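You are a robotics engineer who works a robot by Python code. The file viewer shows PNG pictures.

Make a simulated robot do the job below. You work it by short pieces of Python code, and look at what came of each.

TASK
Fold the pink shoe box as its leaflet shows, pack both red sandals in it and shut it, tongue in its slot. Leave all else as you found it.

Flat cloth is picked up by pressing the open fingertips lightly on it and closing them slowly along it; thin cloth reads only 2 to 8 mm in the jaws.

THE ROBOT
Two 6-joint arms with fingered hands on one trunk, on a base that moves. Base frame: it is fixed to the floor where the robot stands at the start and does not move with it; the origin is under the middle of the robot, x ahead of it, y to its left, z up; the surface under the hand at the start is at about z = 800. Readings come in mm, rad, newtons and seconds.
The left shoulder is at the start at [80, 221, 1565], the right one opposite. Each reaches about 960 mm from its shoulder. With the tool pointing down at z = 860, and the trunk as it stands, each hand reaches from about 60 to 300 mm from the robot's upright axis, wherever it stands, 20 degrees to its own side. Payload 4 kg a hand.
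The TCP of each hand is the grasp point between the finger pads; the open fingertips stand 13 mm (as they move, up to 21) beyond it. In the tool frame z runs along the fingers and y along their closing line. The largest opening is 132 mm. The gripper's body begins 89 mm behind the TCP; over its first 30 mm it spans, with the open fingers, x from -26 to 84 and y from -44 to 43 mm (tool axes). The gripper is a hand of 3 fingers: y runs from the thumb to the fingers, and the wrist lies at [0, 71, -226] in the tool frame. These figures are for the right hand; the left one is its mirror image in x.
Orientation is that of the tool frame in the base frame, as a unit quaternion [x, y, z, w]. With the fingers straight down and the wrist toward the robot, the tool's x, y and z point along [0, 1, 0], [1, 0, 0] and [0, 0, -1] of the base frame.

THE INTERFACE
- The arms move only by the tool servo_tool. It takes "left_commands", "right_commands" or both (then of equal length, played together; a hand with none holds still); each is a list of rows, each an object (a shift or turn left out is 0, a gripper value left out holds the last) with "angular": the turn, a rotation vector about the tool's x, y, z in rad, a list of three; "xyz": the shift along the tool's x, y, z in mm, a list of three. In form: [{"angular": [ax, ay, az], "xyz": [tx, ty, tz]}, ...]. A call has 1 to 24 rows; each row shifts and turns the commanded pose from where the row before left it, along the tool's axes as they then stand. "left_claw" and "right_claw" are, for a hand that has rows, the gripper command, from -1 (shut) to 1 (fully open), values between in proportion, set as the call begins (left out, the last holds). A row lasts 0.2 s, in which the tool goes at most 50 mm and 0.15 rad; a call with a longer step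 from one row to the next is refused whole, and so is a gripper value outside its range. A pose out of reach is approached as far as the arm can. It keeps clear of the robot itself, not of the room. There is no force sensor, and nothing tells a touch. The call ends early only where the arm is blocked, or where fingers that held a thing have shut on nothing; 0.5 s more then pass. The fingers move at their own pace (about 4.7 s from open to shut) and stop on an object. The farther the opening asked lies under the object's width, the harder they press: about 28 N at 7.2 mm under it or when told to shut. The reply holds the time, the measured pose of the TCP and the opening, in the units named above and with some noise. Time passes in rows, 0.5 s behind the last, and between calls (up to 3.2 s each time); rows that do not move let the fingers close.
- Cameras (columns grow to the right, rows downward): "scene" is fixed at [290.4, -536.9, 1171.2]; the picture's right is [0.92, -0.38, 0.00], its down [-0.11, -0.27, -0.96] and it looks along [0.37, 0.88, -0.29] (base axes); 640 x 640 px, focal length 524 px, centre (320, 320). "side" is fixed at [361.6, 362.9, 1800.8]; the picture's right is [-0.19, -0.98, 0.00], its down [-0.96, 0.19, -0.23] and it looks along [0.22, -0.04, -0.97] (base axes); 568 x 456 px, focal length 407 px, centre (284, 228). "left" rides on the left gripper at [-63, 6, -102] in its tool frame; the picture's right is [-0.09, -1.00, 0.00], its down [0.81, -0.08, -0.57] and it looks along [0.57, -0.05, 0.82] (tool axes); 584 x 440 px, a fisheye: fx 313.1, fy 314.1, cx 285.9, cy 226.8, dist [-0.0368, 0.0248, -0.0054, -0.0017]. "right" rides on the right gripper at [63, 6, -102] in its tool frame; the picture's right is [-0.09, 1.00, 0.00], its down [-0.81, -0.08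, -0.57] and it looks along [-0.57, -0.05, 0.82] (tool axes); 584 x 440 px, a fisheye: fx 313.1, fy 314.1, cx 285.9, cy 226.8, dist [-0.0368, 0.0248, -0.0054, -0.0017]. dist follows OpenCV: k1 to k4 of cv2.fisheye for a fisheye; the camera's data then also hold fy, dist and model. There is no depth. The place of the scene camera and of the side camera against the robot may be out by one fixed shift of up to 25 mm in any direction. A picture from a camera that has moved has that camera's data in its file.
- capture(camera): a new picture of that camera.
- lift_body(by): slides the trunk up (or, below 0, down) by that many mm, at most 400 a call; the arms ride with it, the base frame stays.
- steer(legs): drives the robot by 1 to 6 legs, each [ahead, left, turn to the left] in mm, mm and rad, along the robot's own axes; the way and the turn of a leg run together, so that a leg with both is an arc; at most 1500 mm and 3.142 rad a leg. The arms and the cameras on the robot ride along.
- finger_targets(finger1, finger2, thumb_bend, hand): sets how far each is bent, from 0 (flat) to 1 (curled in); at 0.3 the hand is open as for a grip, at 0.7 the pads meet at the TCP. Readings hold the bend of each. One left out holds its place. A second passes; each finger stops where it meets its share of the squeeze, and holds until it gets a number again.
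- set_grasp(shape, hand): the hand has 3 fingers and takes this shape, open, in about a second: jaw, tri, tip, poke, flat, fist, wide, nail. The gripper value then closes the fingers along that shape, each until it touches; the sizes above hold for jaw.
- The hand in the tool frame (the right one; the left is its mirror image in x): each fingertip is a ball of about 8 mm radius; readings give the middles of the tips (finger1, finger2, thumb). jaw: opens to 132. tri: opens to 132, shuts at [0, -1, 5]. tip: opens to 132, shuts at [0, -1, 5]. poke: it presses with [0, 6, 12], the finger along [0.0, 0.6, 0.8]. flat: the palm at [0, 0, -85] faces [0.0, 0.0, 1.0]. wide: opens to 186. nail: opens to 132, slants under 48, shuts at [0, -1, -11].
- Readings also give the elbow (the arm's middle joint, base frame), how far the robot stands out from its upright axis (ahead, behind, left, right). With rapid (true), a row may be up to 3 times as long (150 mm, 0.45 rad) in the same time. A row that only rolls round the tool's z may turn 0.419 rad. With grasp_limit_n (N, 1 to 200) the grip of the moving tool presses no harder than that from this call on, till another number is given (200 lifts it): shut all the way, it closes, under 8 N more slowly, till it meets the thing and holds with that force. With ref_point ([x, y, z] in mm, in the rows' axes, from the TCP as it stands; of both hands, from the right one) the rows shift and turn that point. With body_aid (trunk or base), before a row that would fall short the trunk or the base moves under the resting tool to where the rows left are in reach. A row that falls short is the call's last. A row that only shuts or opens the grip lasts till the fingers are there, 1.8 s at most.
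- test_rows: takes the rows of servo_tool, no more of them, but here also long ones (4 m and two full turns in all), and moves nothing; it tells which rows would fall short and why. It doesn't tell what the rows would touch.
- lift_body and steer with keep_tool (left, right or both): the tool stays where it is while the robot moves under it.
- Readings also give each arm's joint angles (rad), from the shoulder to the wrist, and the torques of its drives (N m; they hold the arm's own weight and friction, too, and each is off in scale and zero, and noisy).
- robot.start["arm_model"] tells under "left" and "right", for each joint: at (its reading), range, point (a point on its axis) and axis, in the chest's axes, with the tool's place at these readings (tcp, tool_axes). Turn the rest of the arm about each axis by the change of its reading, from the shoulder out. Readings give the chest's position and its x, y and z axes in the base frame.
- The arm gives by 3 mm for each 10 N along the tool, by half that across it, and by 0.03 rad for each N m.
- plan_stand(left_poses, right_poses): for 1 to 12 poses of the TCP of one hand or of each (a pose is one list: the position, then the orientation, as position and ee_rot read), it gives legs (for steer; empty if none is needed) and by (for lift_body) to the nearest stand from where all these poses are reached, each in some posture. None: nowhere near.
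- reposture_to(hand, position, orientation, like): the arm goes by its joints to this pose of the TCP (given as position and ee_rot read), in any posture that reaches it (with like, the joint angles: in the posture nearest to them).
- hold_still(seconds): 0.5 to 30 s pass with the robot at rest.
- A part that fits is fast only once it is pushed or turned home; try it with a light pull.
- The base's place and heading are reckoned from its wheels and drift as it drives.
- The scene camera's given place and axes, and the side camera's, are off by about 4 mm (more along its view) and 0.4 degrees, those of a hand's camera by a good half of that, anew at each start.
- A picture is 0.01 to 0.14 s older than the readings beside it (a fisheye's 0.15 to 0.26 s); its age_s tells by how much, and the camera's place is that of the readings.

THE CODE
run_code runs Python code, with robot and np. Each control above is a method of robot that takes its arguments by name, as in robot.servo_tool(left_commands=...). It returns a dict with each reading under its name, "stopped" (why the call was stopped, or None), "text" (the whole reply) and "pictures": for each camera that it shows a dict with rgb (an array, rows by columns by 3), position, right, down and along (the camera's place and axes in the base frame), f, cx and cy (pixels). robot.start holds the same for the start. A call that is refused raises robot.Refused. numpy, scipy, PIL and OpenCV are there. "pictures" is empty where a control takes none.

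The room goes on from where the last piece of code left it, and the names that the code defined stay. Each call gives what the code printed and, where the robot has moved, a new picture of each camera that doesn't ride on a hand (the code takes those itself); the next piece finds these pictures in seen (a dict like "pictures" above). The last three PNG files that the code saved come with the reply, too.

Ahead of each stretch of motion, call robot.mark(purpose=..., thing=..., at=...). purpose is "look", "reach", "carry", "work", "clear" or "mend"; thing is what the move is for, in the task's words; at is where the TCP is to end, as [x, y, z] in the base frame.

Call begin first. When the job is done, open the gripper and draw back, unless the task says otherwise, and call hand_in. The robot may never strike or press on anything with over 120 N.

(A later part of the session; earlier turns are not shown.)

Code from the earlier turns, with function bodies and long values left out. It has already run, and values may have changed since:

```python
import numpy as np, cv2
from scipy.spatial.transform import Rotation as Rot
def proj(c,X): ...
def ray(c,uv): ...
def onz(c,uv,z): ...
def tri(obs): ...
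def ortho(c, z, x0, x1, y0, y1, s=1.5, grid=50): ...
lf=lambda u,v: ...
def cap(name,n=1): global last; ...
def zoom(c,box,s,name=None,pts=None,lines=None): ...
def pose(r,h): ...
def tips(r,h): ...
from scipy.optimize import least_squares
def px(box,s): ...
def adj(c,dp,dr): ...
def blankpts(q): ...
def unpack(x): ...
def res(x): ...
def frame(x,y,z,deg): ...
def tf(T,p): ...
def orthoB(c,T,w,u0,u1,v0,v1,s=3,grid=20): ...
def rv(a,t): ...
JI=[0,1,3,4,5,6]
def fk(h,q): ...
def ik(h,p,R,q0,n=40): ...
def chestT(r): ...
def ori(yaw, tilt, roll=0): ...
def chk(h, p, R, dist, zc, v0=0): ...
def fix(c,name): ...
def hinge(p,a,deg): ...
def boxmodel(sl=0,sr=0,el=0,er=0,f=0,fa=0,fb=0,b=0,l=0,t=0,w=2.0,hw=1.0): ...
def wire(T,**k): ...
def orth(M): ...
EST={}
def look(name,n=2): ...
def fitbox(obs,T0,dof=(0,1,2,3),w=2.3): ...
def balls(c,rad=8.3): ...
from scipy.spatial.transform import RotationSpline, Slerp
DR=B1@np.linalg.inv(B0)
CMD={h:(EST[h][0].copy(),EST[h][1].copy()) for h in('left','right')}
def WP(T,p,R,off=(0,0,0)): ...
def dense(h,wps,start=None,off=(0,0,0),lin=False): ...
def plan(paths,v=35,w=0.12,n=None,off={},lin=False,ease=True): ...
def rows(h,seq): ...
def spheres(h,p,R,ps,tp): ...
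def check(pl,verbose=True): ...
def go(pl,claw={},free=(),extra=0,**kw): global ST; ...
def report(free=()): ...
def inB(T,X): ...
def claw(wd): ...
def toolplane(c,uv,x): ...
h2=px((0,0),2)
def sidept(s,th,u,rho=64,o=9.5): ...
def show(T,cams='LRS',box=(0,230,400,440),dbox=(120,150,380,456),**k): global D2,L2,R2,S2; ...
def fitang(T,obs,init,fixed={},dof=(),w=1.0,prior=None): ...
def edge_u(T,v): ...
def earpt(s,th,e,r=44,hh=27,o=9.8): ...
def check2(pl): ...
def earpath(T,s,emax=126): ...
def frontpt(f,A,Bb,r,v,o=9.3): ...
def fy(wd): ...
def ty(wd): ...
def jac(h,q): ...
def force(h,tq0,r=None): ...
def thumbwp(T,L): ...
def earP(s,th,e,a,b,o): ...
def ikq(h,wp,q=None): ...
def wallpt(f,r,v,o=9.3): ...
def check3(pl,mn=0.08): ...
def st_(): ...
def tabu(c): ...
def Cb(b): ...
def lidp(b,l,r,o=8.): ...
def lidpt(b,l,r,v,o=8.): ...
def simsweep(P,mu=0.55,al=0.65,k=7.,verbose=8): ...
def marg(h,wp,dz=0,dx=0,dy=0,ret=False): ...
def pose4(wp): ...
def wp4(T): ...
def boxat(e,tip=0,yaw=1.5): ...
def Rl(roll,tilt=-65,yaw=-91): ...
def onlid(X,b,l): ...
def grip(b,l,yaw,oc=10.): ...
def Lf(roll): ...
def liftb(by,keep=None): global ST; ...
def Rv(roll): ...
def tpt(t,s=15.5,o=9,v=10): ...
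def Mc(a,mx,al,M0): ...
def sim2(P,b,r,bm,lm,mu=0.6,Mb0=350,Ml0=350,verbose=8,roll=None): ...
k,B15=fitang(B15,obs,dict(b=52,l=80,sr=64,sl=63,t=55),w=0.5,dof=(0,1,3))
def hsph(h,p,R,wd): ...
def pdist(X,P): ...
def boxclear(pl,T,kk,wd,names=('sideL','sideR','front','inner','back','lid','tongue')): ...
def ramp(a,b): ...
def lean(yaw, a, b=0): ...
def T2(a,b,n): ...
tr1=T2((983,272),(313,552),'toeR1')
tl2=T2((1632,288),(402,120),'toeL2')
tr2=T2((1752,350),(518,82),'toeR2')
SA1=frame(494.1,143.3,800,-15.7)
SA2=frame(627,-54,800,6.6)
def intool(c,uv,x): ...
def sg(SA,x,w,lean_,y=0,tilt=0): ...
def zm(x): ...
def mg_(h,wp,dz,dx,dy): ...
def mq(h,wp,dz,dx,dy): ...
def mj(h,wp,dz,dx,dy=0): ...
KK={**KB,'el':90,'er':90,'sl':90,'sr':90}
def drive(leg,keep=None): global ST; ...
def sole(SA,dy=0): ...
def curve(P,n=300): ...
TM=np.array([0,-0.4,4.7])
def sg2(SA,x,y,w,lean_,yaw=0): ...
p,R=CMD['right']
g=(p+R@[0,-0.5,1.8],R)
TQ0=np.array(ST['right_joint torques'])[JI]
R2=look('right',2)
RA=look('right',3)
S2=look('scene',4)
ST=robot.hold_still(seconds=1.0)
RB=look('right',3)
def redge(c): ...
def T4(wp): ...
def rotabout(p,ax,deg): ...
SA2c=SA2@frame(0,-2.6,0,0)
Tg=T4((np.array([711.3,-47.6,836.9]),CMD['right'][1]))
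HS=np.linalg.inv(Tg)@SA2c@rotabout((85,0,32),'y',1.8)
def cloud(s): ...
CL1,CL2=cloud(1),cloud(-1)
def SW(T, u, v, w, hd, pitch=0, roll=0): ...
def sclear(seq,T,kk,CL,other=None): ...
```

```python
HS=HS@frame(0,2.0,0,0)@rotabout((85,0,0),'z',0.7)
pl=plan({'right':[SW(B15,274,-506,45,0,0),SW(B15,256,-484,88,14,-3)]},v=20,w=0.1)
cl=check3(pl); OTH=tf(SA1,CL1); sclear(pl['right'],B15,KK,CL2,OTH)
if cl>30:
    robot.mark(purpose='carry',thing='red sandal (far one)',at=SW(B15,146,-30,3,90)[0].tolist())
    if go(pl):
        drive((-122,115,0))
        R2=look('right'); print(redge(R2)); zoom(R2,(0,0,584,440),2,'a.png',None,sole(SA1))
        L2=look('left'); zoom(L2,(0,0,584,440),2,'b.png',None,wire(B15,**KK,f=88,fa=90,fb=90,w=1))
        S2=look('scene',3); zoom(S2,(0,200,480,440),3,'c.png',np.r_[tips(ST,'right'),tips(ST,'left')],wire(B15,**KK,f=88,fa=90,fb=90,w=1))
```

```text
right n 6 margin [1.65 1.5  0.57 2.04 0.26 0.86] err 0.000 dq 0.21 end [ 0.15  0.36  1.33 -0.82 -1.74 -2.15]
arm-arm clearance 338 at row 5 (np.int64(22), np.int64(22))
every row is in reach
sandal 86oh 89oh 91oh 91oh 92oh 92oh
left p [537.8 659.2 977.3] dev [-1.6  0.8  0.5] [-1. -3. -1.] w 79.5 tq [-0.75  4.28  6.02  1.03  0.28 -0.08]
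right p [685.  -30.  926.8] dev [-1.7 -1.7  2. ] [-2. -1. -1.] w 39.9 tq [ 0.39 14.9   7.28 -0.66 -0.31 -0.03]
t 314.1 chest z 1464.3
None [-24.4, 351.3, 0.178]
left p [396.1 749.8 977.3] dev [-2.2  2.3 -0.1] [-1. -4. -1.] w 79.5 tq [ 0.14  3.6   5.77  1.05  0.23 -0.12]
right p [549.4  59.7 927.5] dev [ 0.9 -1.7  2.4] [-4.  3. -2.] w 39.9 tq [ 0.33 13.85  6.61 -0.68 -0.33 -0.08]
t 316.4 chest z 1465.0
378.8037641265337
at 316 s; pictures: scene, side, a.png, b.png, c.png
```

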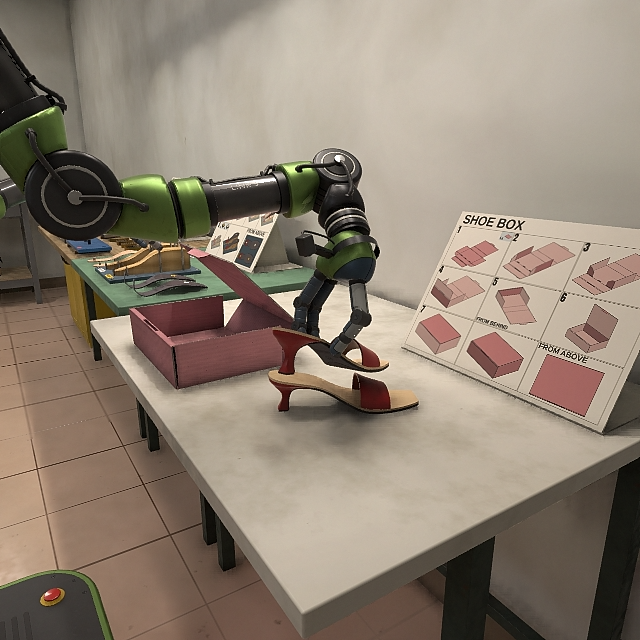

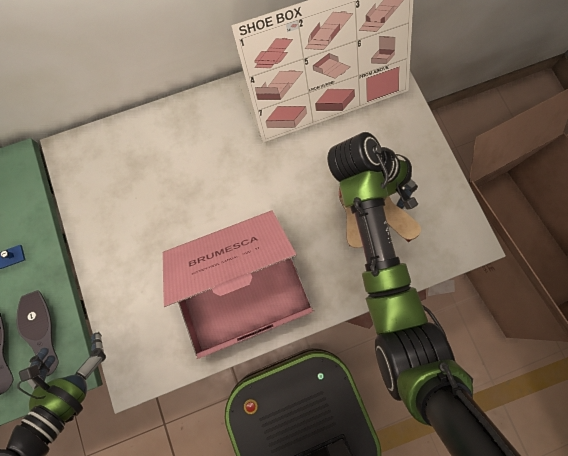

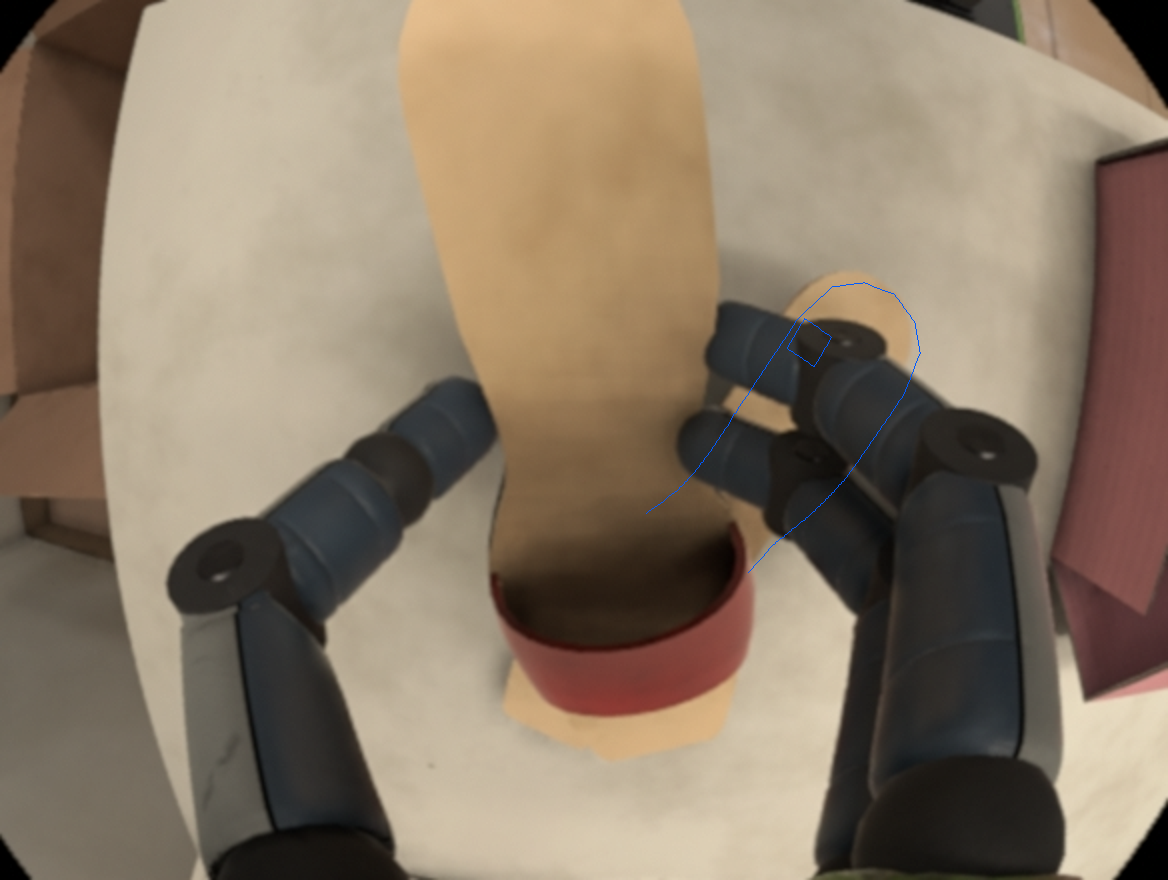

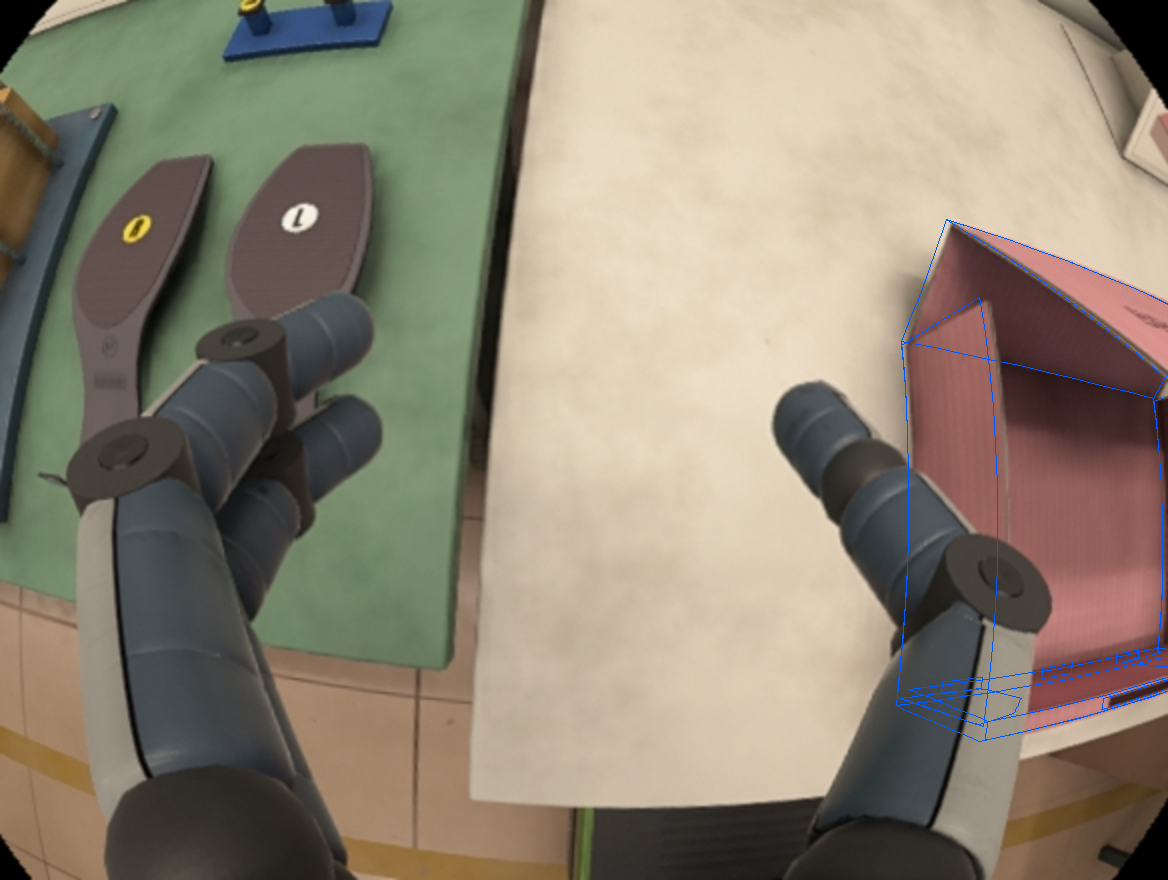

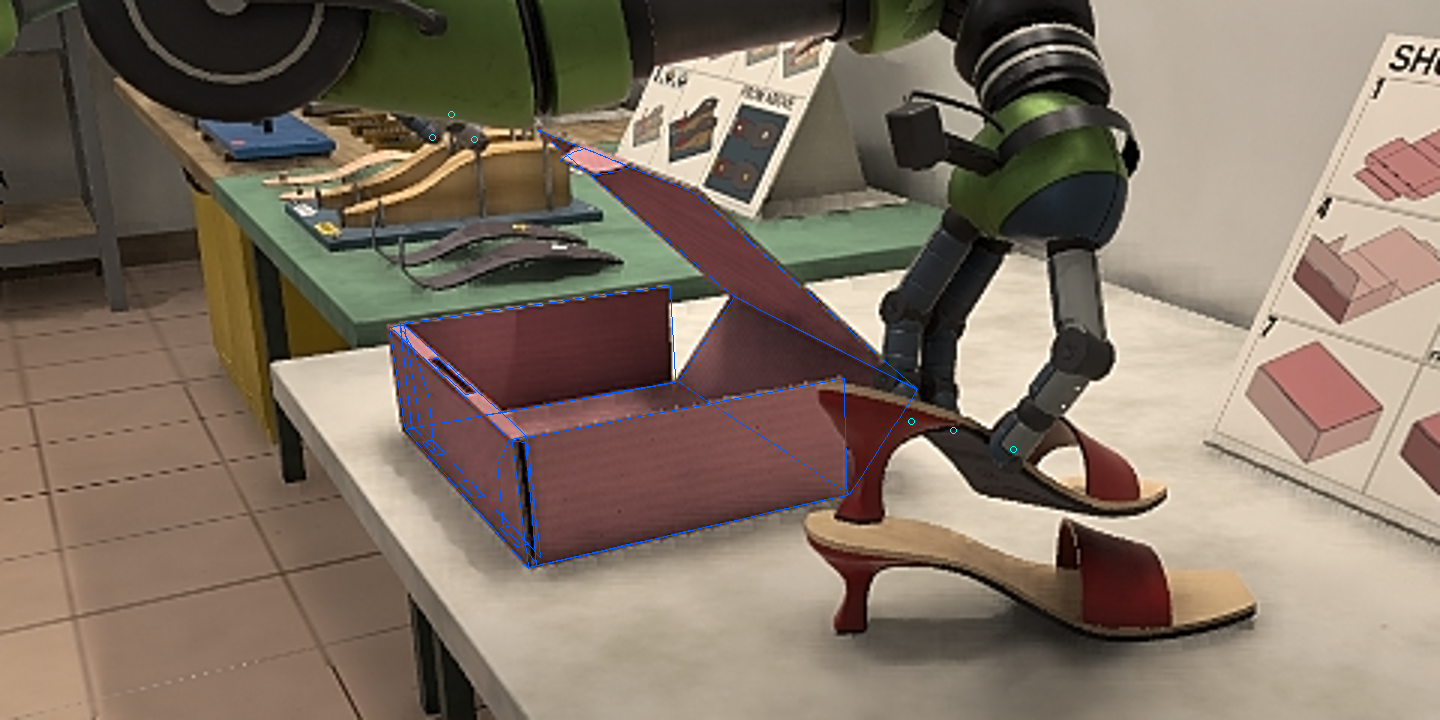

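```python
print(ST['right_fingertips'],ST['right_bend'])
R3=look('right',3); print(redge(R3)); zoom(R3,(160,100,440,400),4,'a.png')
S2=look('scene',6); zoom(S2,(255,290,425,420),9,'b.png',tips(ST,'right'))
```

```text
[[12.4, 28.0, 4.9], [-11.7, 24.1, 3.9], [-0.1, -26.9, 3.3]] [0.58, 0.6, 0.57]
378.6117214715826
at 316 s; pictures: a.png, b.png
```

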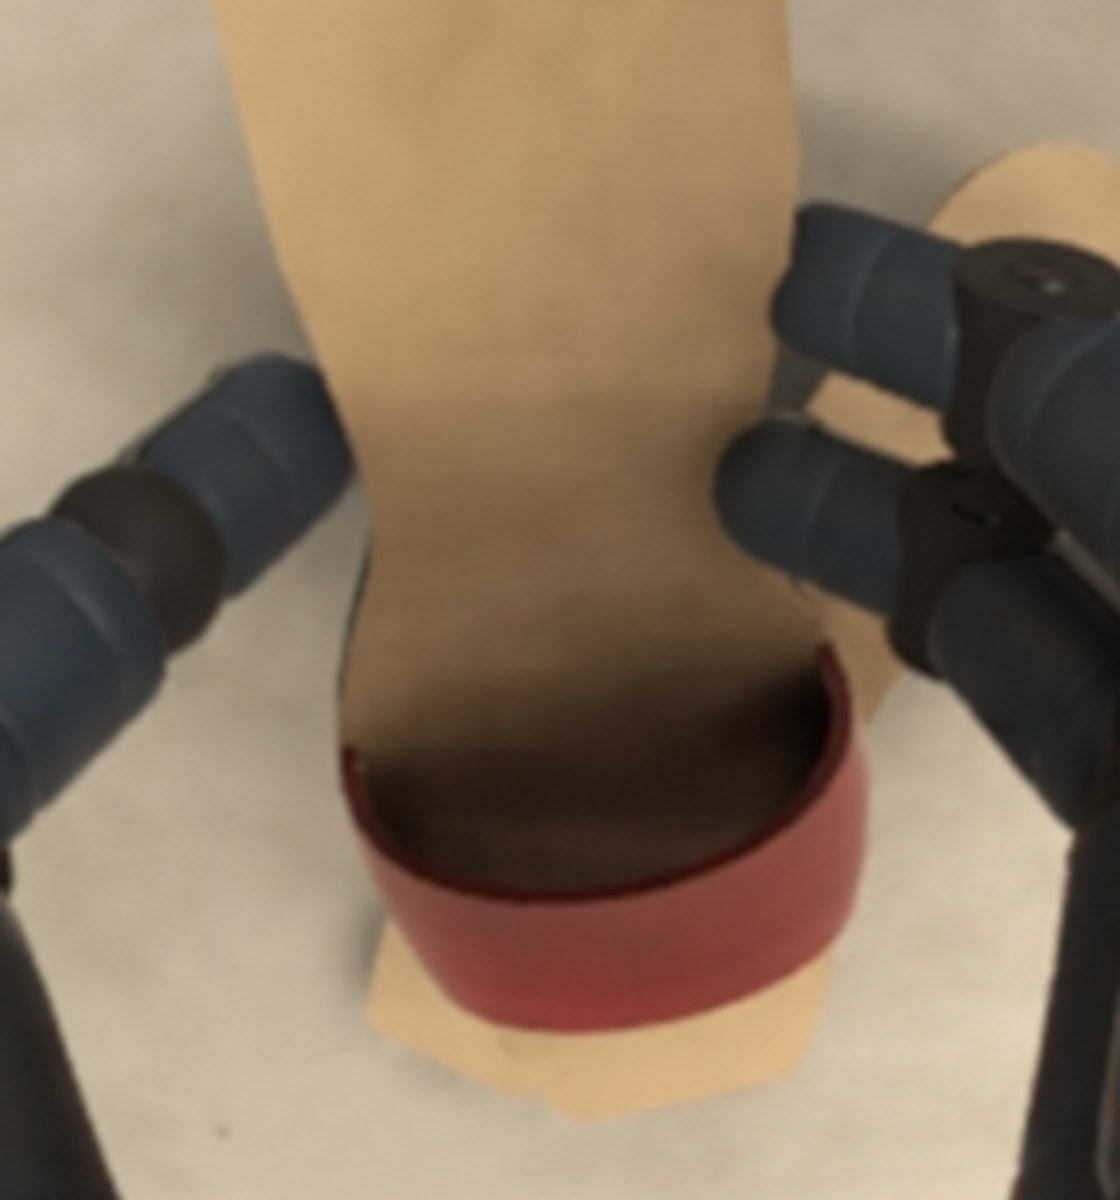

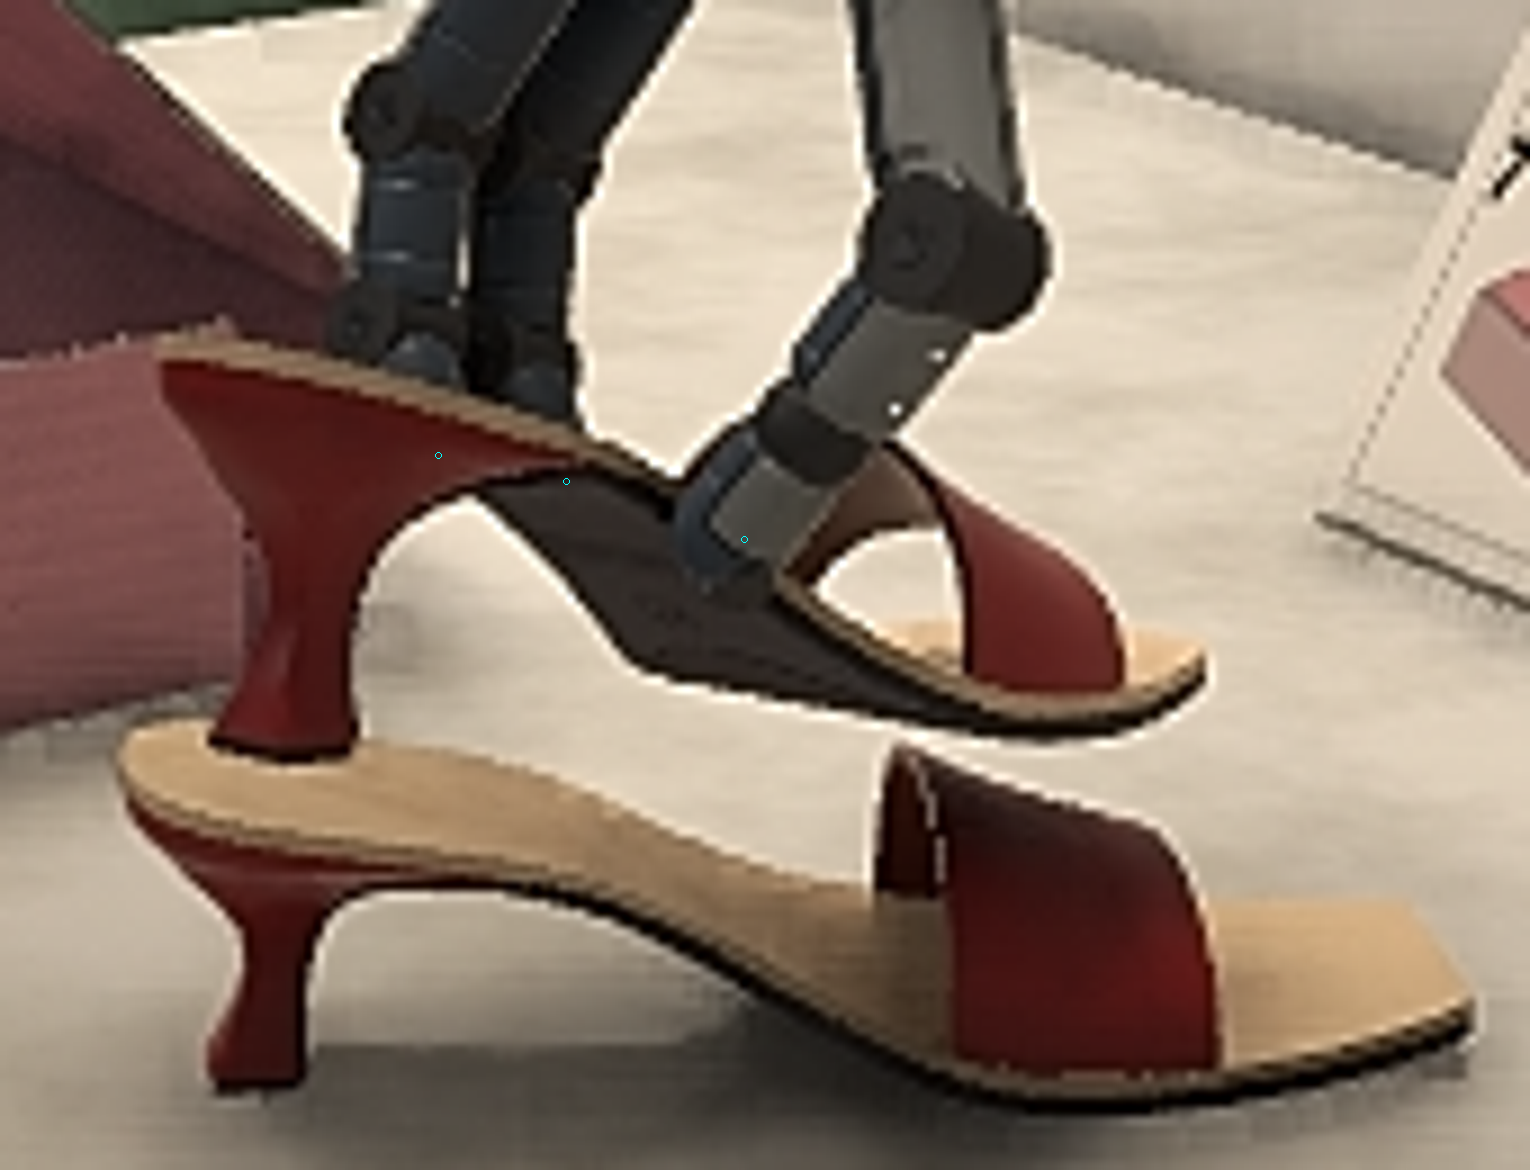

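```python
pa=px((160,100,440,400),4); pb=px((255,290,425,420),9)
KK['sl']=91; KK['sr']=91
M=boxmodel(w=1,f=87,fa=90,fb=90,**KK)
ob=[(L2,h2(906,344),tf(B15,M['back'][1])),(L2,h2(951,225),tf(B15,M['back'][2])),(L2,h2(989,301),tf(B15,M['sideL'][2])),
    (R2,h2(1088,697),tf(B15,M['back'][3])),(R2,h2(1144,612),tf(B15,M['sideR'][2])),(R2,h2(1052,563),tf(B15,M['back'][0])),(R3,pa(370,1025),tr1),(R2,h2(880,281),tf(SA1,[0,0,58.5]))]
def Dm_(x): return frame(450,350,0,0)@frame(x[0],x[1],0,x[2])@frame(-450,-350,0,0)
s=least_squares(lambda x:np.concatenate([proj(c,tf(Dm_(x),X))-uv for c,uv,X in ob]),[0,0,0.],loss='soft_l1'); print(s.x,s.fun.round(1))
Dm=Dm_(s.x); DR=Dm@DR; B16=Dm@B15; SA1=Dm@SA1; OTH=tf(SA1,CL1)
S2=look('scene',6)
SAm=SA2c@frame(0,0,0,0)
F_={'toeL':inB(SAm,tl2),'toeR':inB(SAm,tr2),'sR':inB(SAm,[769,-75.1,811]),'sL':inB(SAm,[761.4,-9.2,810.5]),'hL':inB(SAm,[641.2,-48,800]),'hR':inB(SAm,[644.2,-60.7,800]),'hF':inB(SAm,[657.7,-61.7,800])}
print(F_)
ob=[(R3,pa(580,1118),'toeR'),(R3,pa(800,1070),'toeL'),(R3,pa(350,748),'sR'),(R3,pa(826,642),'sL'),(S2,pb(1205,648),'toeR'),(S2,pb(963,680),'sR'),(S2,pb(208,748),'hL'),(S2,pb(283,764),'hR'),(S2,pb(357,758),'hF')]
T0=T4(EST['right'])@HS
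def TS(x):
    T=np.eye(4); T[:3,:3]=Rot.from_rotvec(x[3:6]).as_matrix(); T[:3,3]=x[:3]; return T0@frame(85,0,32,0)@T@frame(-85,0,-32,0)
s=least_squares(lambda x:np.concatenate([proj(c,tf(TS(x),F_[k]))-uv for c,uv,k in ob]),np.zeros(6),loss='soft_l1'); print(s.x[:3],np.degrees(s.x[3:]),s.fun.round(1))
TS_=TS(s.x); tp=EST['right'][0]+np.array(ST['right_fingertips'])@EST['right'][1].T
for X in inB(TS_,tp): print(X.round(1),'above mid',((X[2]-zm(X[0]))*0.85).round(1))
print('lowest',tf(TS_,CL2)[:,2].min(),'to other',np.linalg.norm(tf(TS_,CL2)[:,None]-OTH[None],axis=2).min(),Rot.from_matrix((np.linalg.inv(B16)@TS_)[:3,:3]).as_euler('ZYX',degrees=True))
zoom(R3,(160,100,440,400),4,'a.png',tf(TS_,CL2)); zoom(S2,(255,290,425,420),9,'b.png',np.r_[tf(TS_,CL2),tp])
```

```text
[-1.6  -3.76 -0.26] [ 0.6  0.4  0.8 -0.8 -0.5  0.3 -2.9  0.3  0.  -1.1 -1.8 -4.2  0.2 -0.   3.1  1.1]
{'toeL': array([232.46,  22.51,   9.39]), 'toeR': array([230.6 , -17.06,  11.01]), 'sR': array([138.63, -34.68,  11.  ]), 'sL': array([138.66,  31.66,  10.5 ]), 'hL': array([14.8 ,  6.93,  0.  ]), 'hR': array([16.32, -6.03,  0.  ]), 'hF': array([29.61, -8.58,  0.  ])}
[-6.95 -1.13 -1.58] [-5.32 16.64  1.77] [ 0.4 -0.1 -1.7  0.2  0.8 -1.5  0.1 -0.2  0.1 -1.3  1.2 -0.4  0.5 -0.2  0.2 -0.3  0.7  0.1]
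[78.8 26.9 39.6] above mid 2.7
[102.3  20.9  36.1] above mid 13.0
[ 86.  -28.8  34.2] above mid 1.8
lowest 858.0608479831947 to other 14.449769022532768 [15.37 13.9  -5.38]
at 316 s; pictures: a.png, b.png
```

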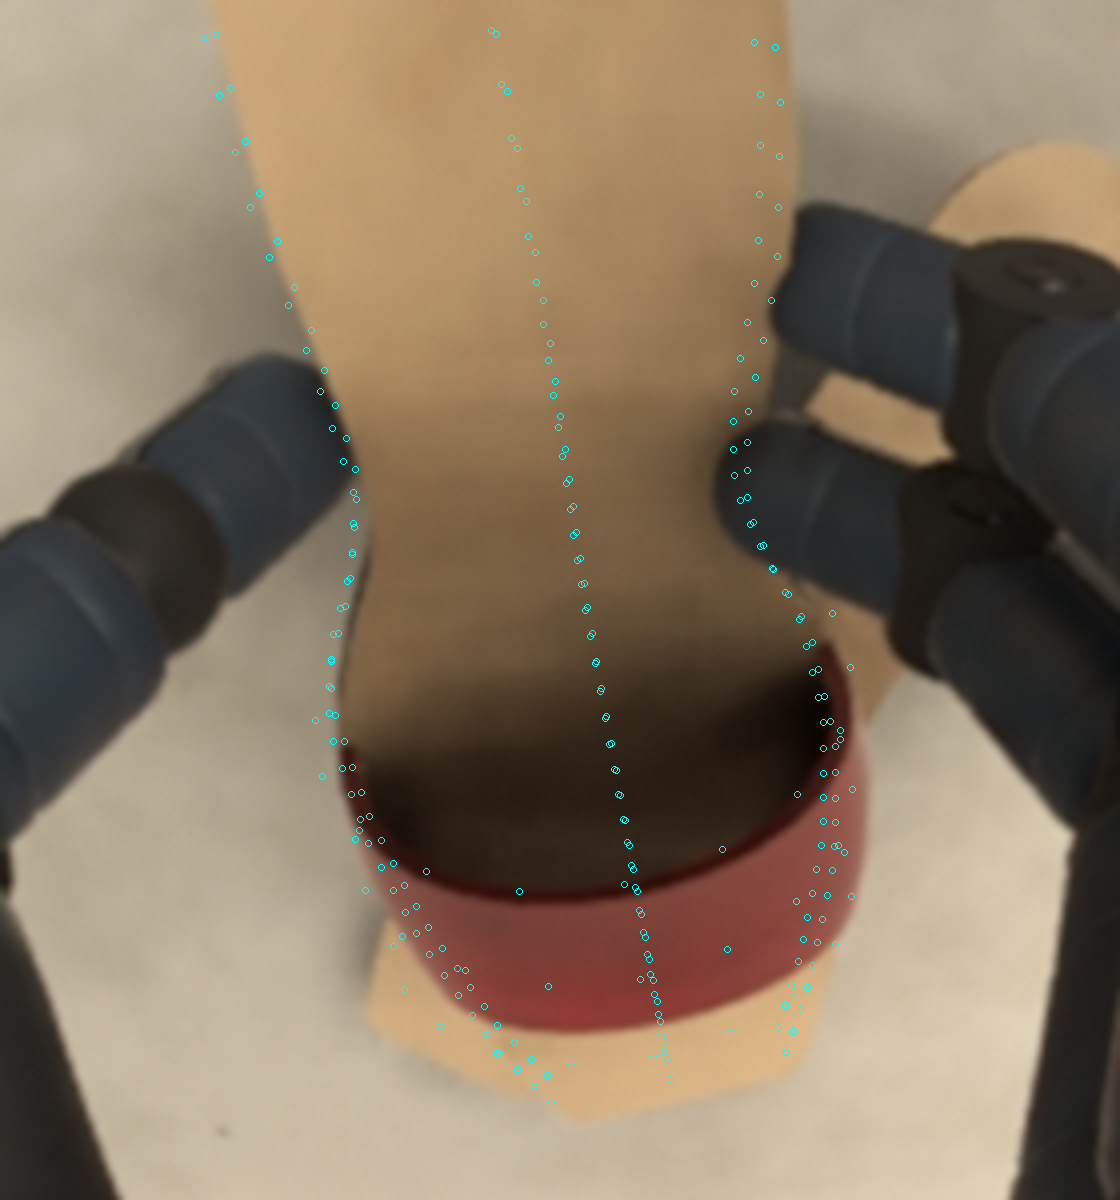

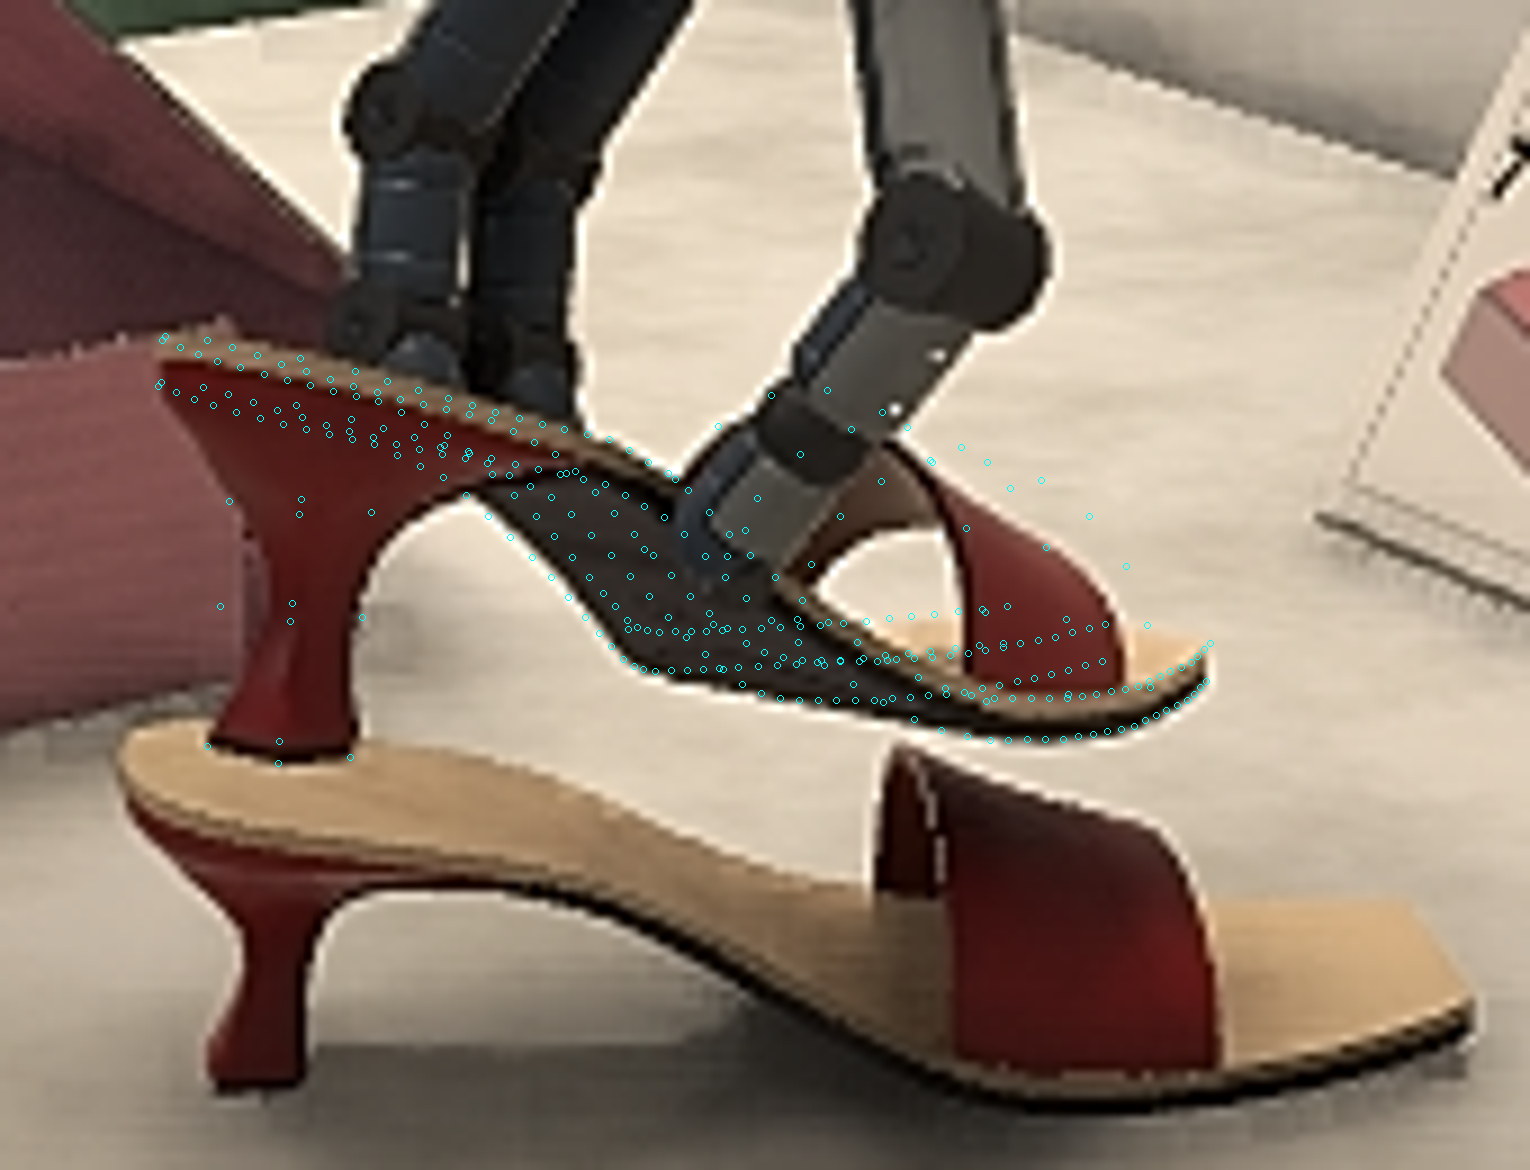

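```python
HS0=HS.copy(); HS=np.linalg.inv(T4(CMD['right']))@TS_@frame(0,1.2,0,0)
print(inB(B16,tf(TS_,[85,0,0])))
for u,v,hd in((135,-480,12),(150,-480,8),(110,-470,18),(80,-450,22),(60,-440,25),(170,-490,5)):
    F=B16@frame(u,v,0,hd)@frame(-85,0,0,0)
    print(u,v,hd,marg('right',SW(B16,u,v,0,hd)),[marg('right',sg2(F,88,-1,27,a,-4)) for a in(28,33)],marg('right',sg2(F,88,-1,110,30,-4)),np.linalg.norm(tf(F,CL2)[:,None,:2]-OTH[None,:,:2],axis=2).min().round())
```

```text
[ 124.63 -378.74   89.68]
135 -480 12  0.68/4 [' 0.56/2', '  --   ']  0.42/4 32.0
150 -480 8  0.67/4 ['  --   ', '  --   ']  0.41/4 38.0
110 -470 18  0.70/4 [' 0.62/4', ' 0.61/4']  0.43/4 15.0
80 -450 22  0.70/4 [' 0.61/4', ' 0.57/4']  0.43/4 4.0
60 -440 25  0.69/5 [' 0.61/4', ' 0.58/4']  0.44/4 12.0
170 -490 5  0.69/4 ['  --   ', '  --   ']  0.46/4 51.0
at 316 s; pictures: none, as the robot has not moved
```

```python
def splan(paths,n,off={}):
    out={}; t=np.arange(1,n+1)/n; f=t-np.sin(2*np.pi*t)/(2*np.pi); f=0.6*f+0.4*(0.5-0.5*np.cos(np.pi*t))
    for h,wps in paths.items():
        pp,RR=dense(h,wps,off=off.get(h,(0,0,0)))
        c=np.r_[0,np.cumsum(np.hypot(np.linalg.norm(np.diff(pp,axis=0),axis=1),200*(RR[:-1].inv()*RR[1:]).magnitude())+1e-9)]
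        tt=np.minimum(f*c[-1],c[-1]); Q=Slerp(c,RR)(tt).as_matrix()
        out[h]=[(np.array([np.interp(ti,c,pp[:,i]) for i in range(3)]),Qi) for ti,Qi in zip(tt,Q)]
    return out
pl=splan({'right':[SW(B16,118,-440,84,14,14,-4),SW(B16,120,-480,50,12,12,-2),SW(B16,121,-484,18,12,4,0),SW(B16,121,-484,0.5,12,0,0)]},14)
cl=check3(pl); sclear(pl['right'],B16,KK,CL2,OTH); print([int(tf(T4(w)@HS,CL2)[:,2].min()-800) for w in pl['right']])
if cl>30:
    robot.mark(purpose='mend',thing='red sandal (far one)',at=pl['right'][-1][0].tolist())
    go(pl); print(ST['right_fingertips'])
    R3=look('right',3); print(redge(R3)); zoom(R3,(0,0,584,440),2,'a.png')
    S2=look('scene',6); zoom(S2,(290,350,460,480),9,'b.png',tips(ST,'right'))
```

```text
right n 14 margin [1.41 1.51 1.1  2.04 0.27 0.78] err 0.000 dq 0.09 end [ 0.46  0.35  1.16 -0.61 -1.33 -2.1 ]
arm-arm clearance 339 at row 0 (np.int64(22), np.int64(22))
every row is in reach
sandal 14oh 12oh 10oh 11oh 15oh 25oh 32oh 40oh 42oh 40oh 39oh 39oh 38oh 38oh
[57, 57, 57, 57, 56, 53, 44, 29, 20, 14, 8, 3, 1, 0]
left p [397.1 749.1 977.7] dev [-0.1  0.4  0.4] [-0. -2. -0.] w 79.5 tq [-0.74  4.56  5.79  1.03  0.39 -0.14]
right p [554.5 -52.9 839.4] dev [-1.4 -0.4 -0.2] [ 3. -5. -0.] w 40.0 tq [ 0.39 14.87  6.19 -0.45  0.09 -0.09]
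t 319.6 chest z 1464.4
[[12.4, 28.0, 4.9], [-11.7, 24.1, 3.9], [-0.2, -27.8, 3.4]]
377.5856696687416
at 320 s; pictures: scene, side, a.png, b.png
```

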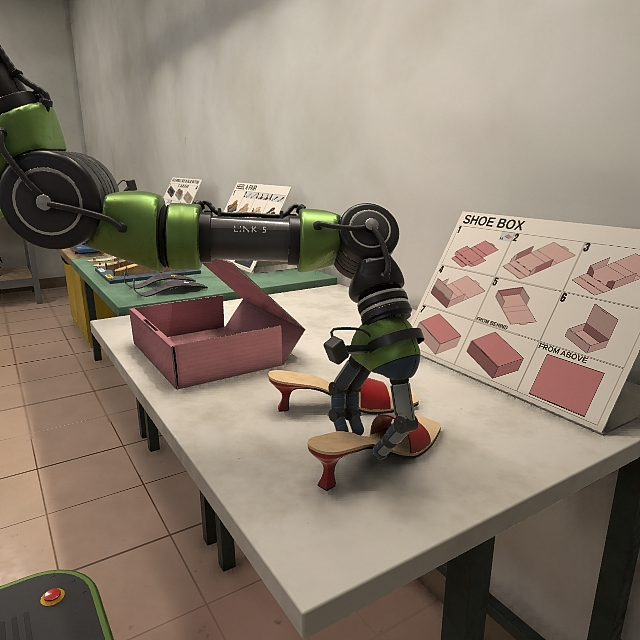

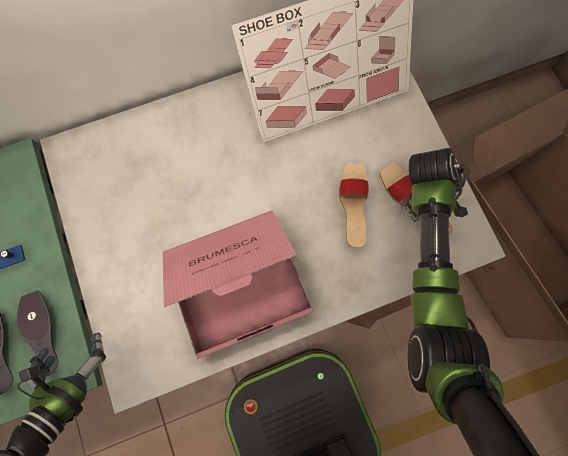

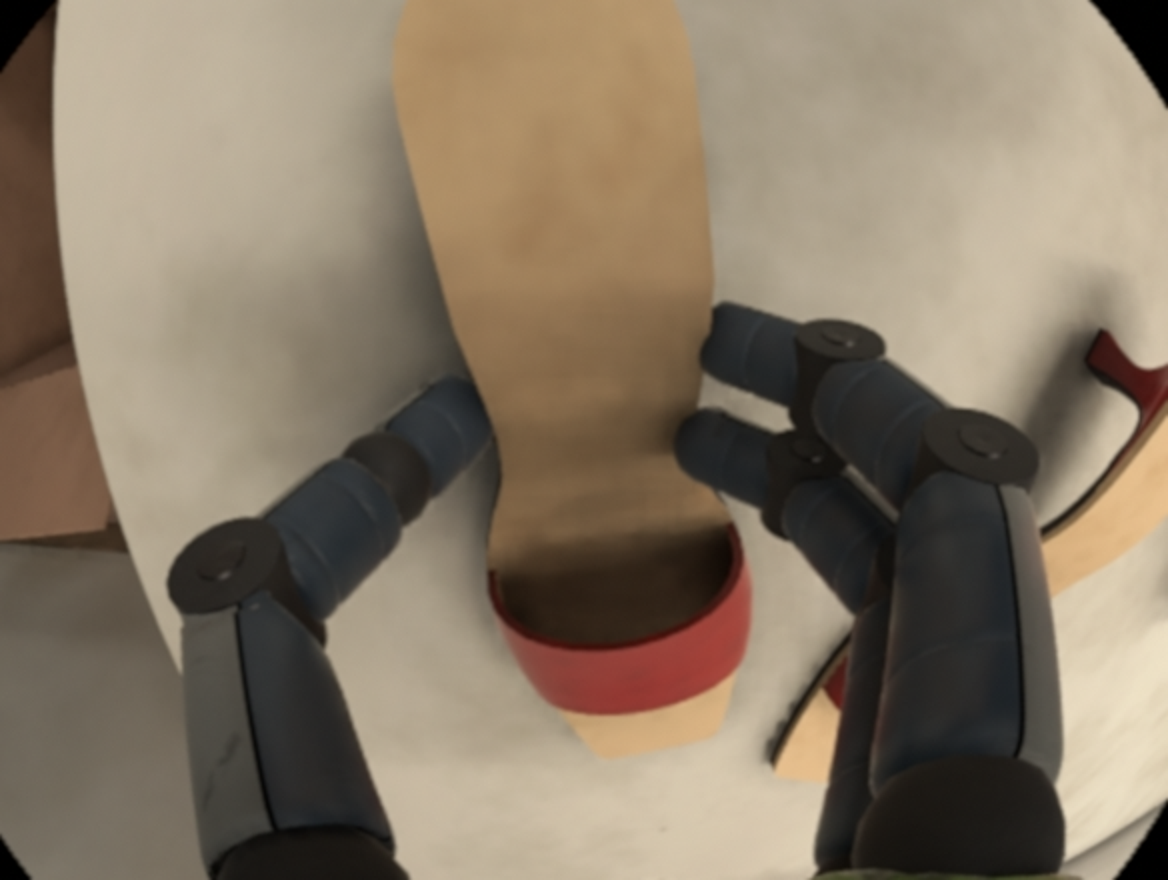

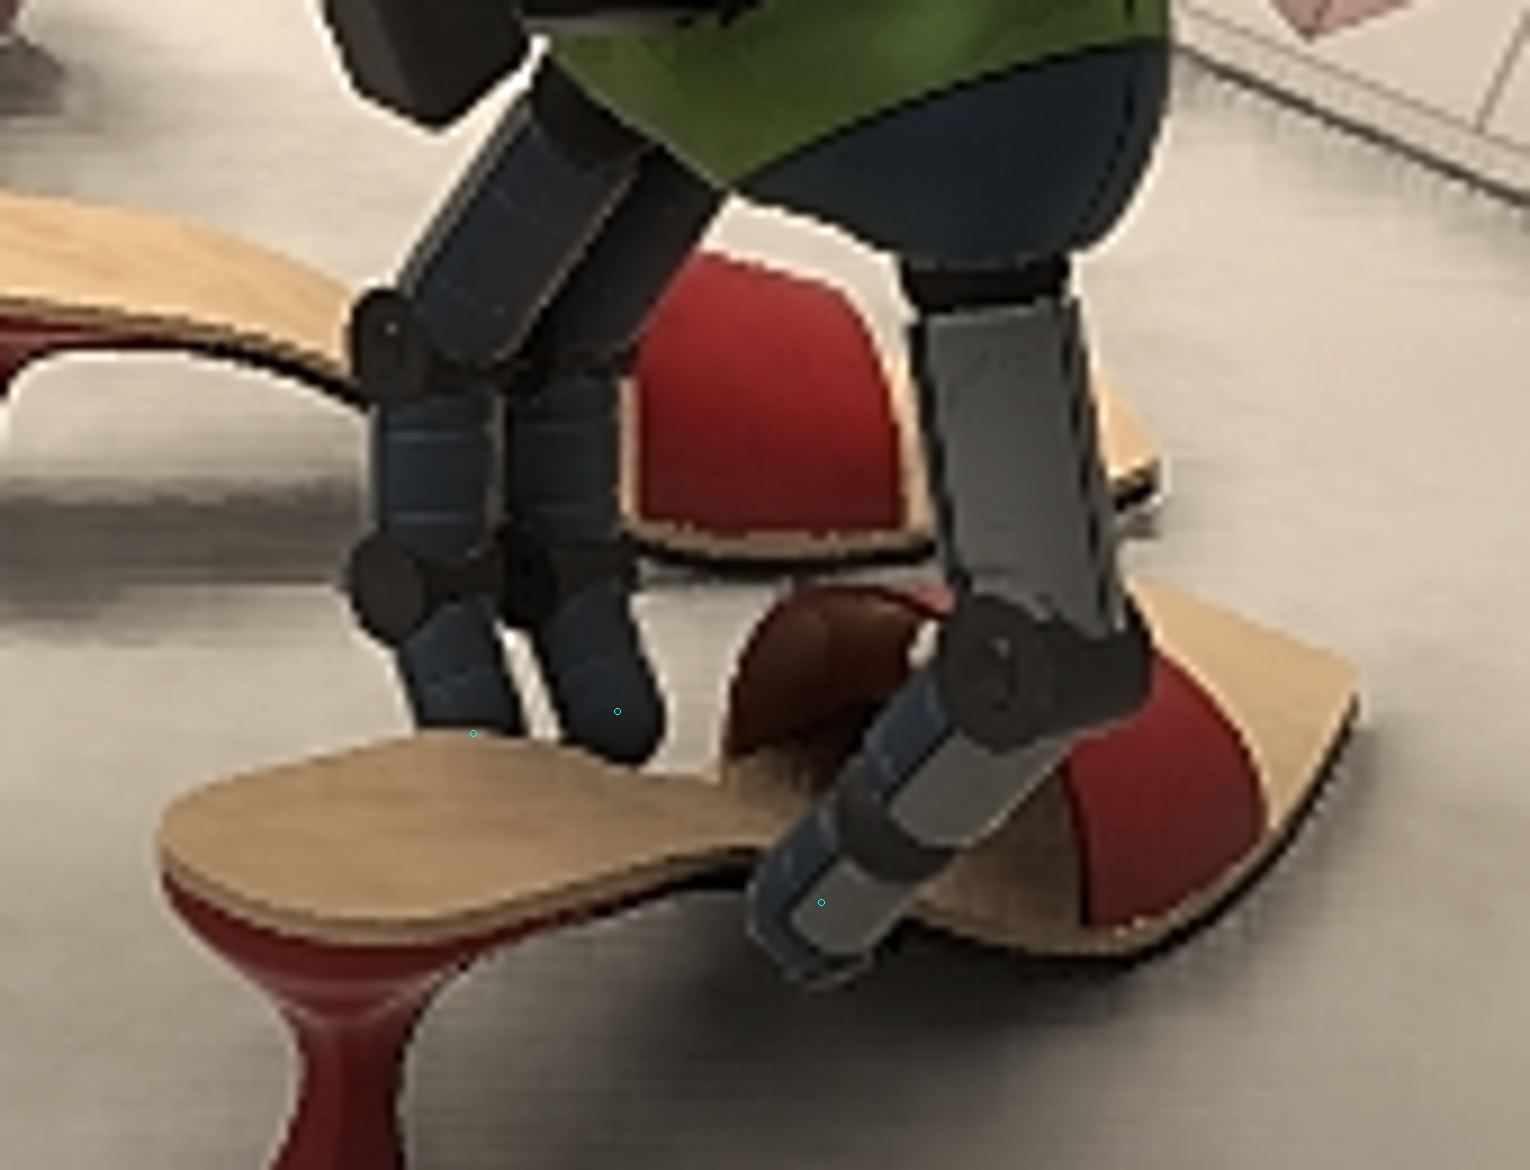

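```python
SA3=T4(EST['right'])@HS; e=Rot.from_matrix(SA3[:3,:3]).as_euler('ZYX',degrees=True); c=tf(SA3,[85,0,32]); print(e,c)
SA3=frame(c[0],c[1],800,e[0])@frame(-85,0,0,0)
G3=sg2(SA3,87,-1.2,26.2,31,-2)
pl=plan({'right':[G3]},n=5,off={'right':TM}); pl={'right':[CMD['right']]*3+pl['right']}
cl=check3(pl)
if cl>30:
    robot.mark(purpose='mend',thing='red sandal (far one)',at=G3[0].tolist())
    go(pl,claw={'right':claw(56)},free=('right',)); print(ST['right_fingertips'])
    R3=look('right',3); zoom(R3,(0,0,584,440),2,'a.png',tf(SA3,np.array(list(F_.values()))),sole(SA3))
    S2=look('scene',6); zoom(S2,(290,380,460,500),9,'b.png',np.r_[tips(ST,'right'),tf(SA3,np.array(list(F_.values())))])
```

```text
[21.26 -0.28 -0.11] [549.32 -52.38 833.03]
right n 8 margin [1.41 1.51 0.58 1.97 0.63 0.9 ] err 0.000 dq 0.15 end [ 0.34  0.6   0.61 -0.89 -1.37 -2.01]
arm-arm clearance 377 at row 0 (np.int64(22), np.int64(22))
every row is in reach
left p [397.2 749.2 977.6] dev [-0.   0.5  0.3] [-0. -2. -0.] w 79.5 tq [-0.79  3.37  5.87  1.02  0.31 -0.11]
right p [552.4 -51.9 830.4] dev [-1.3 -0.4  0.2] [-0.  2.  2.] w 55.5 tq [ 0.16 15.68  5.59 -0.59 -0.42 -0.19]
t 322.5 chest z 1464.8
[[11.9, 36.1, 5.1], [-12.2, 36.2, 4.5], [0.2, -37.4, 3.6]]
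at 323 s; pictures: scene, side, a.png, b.png
```

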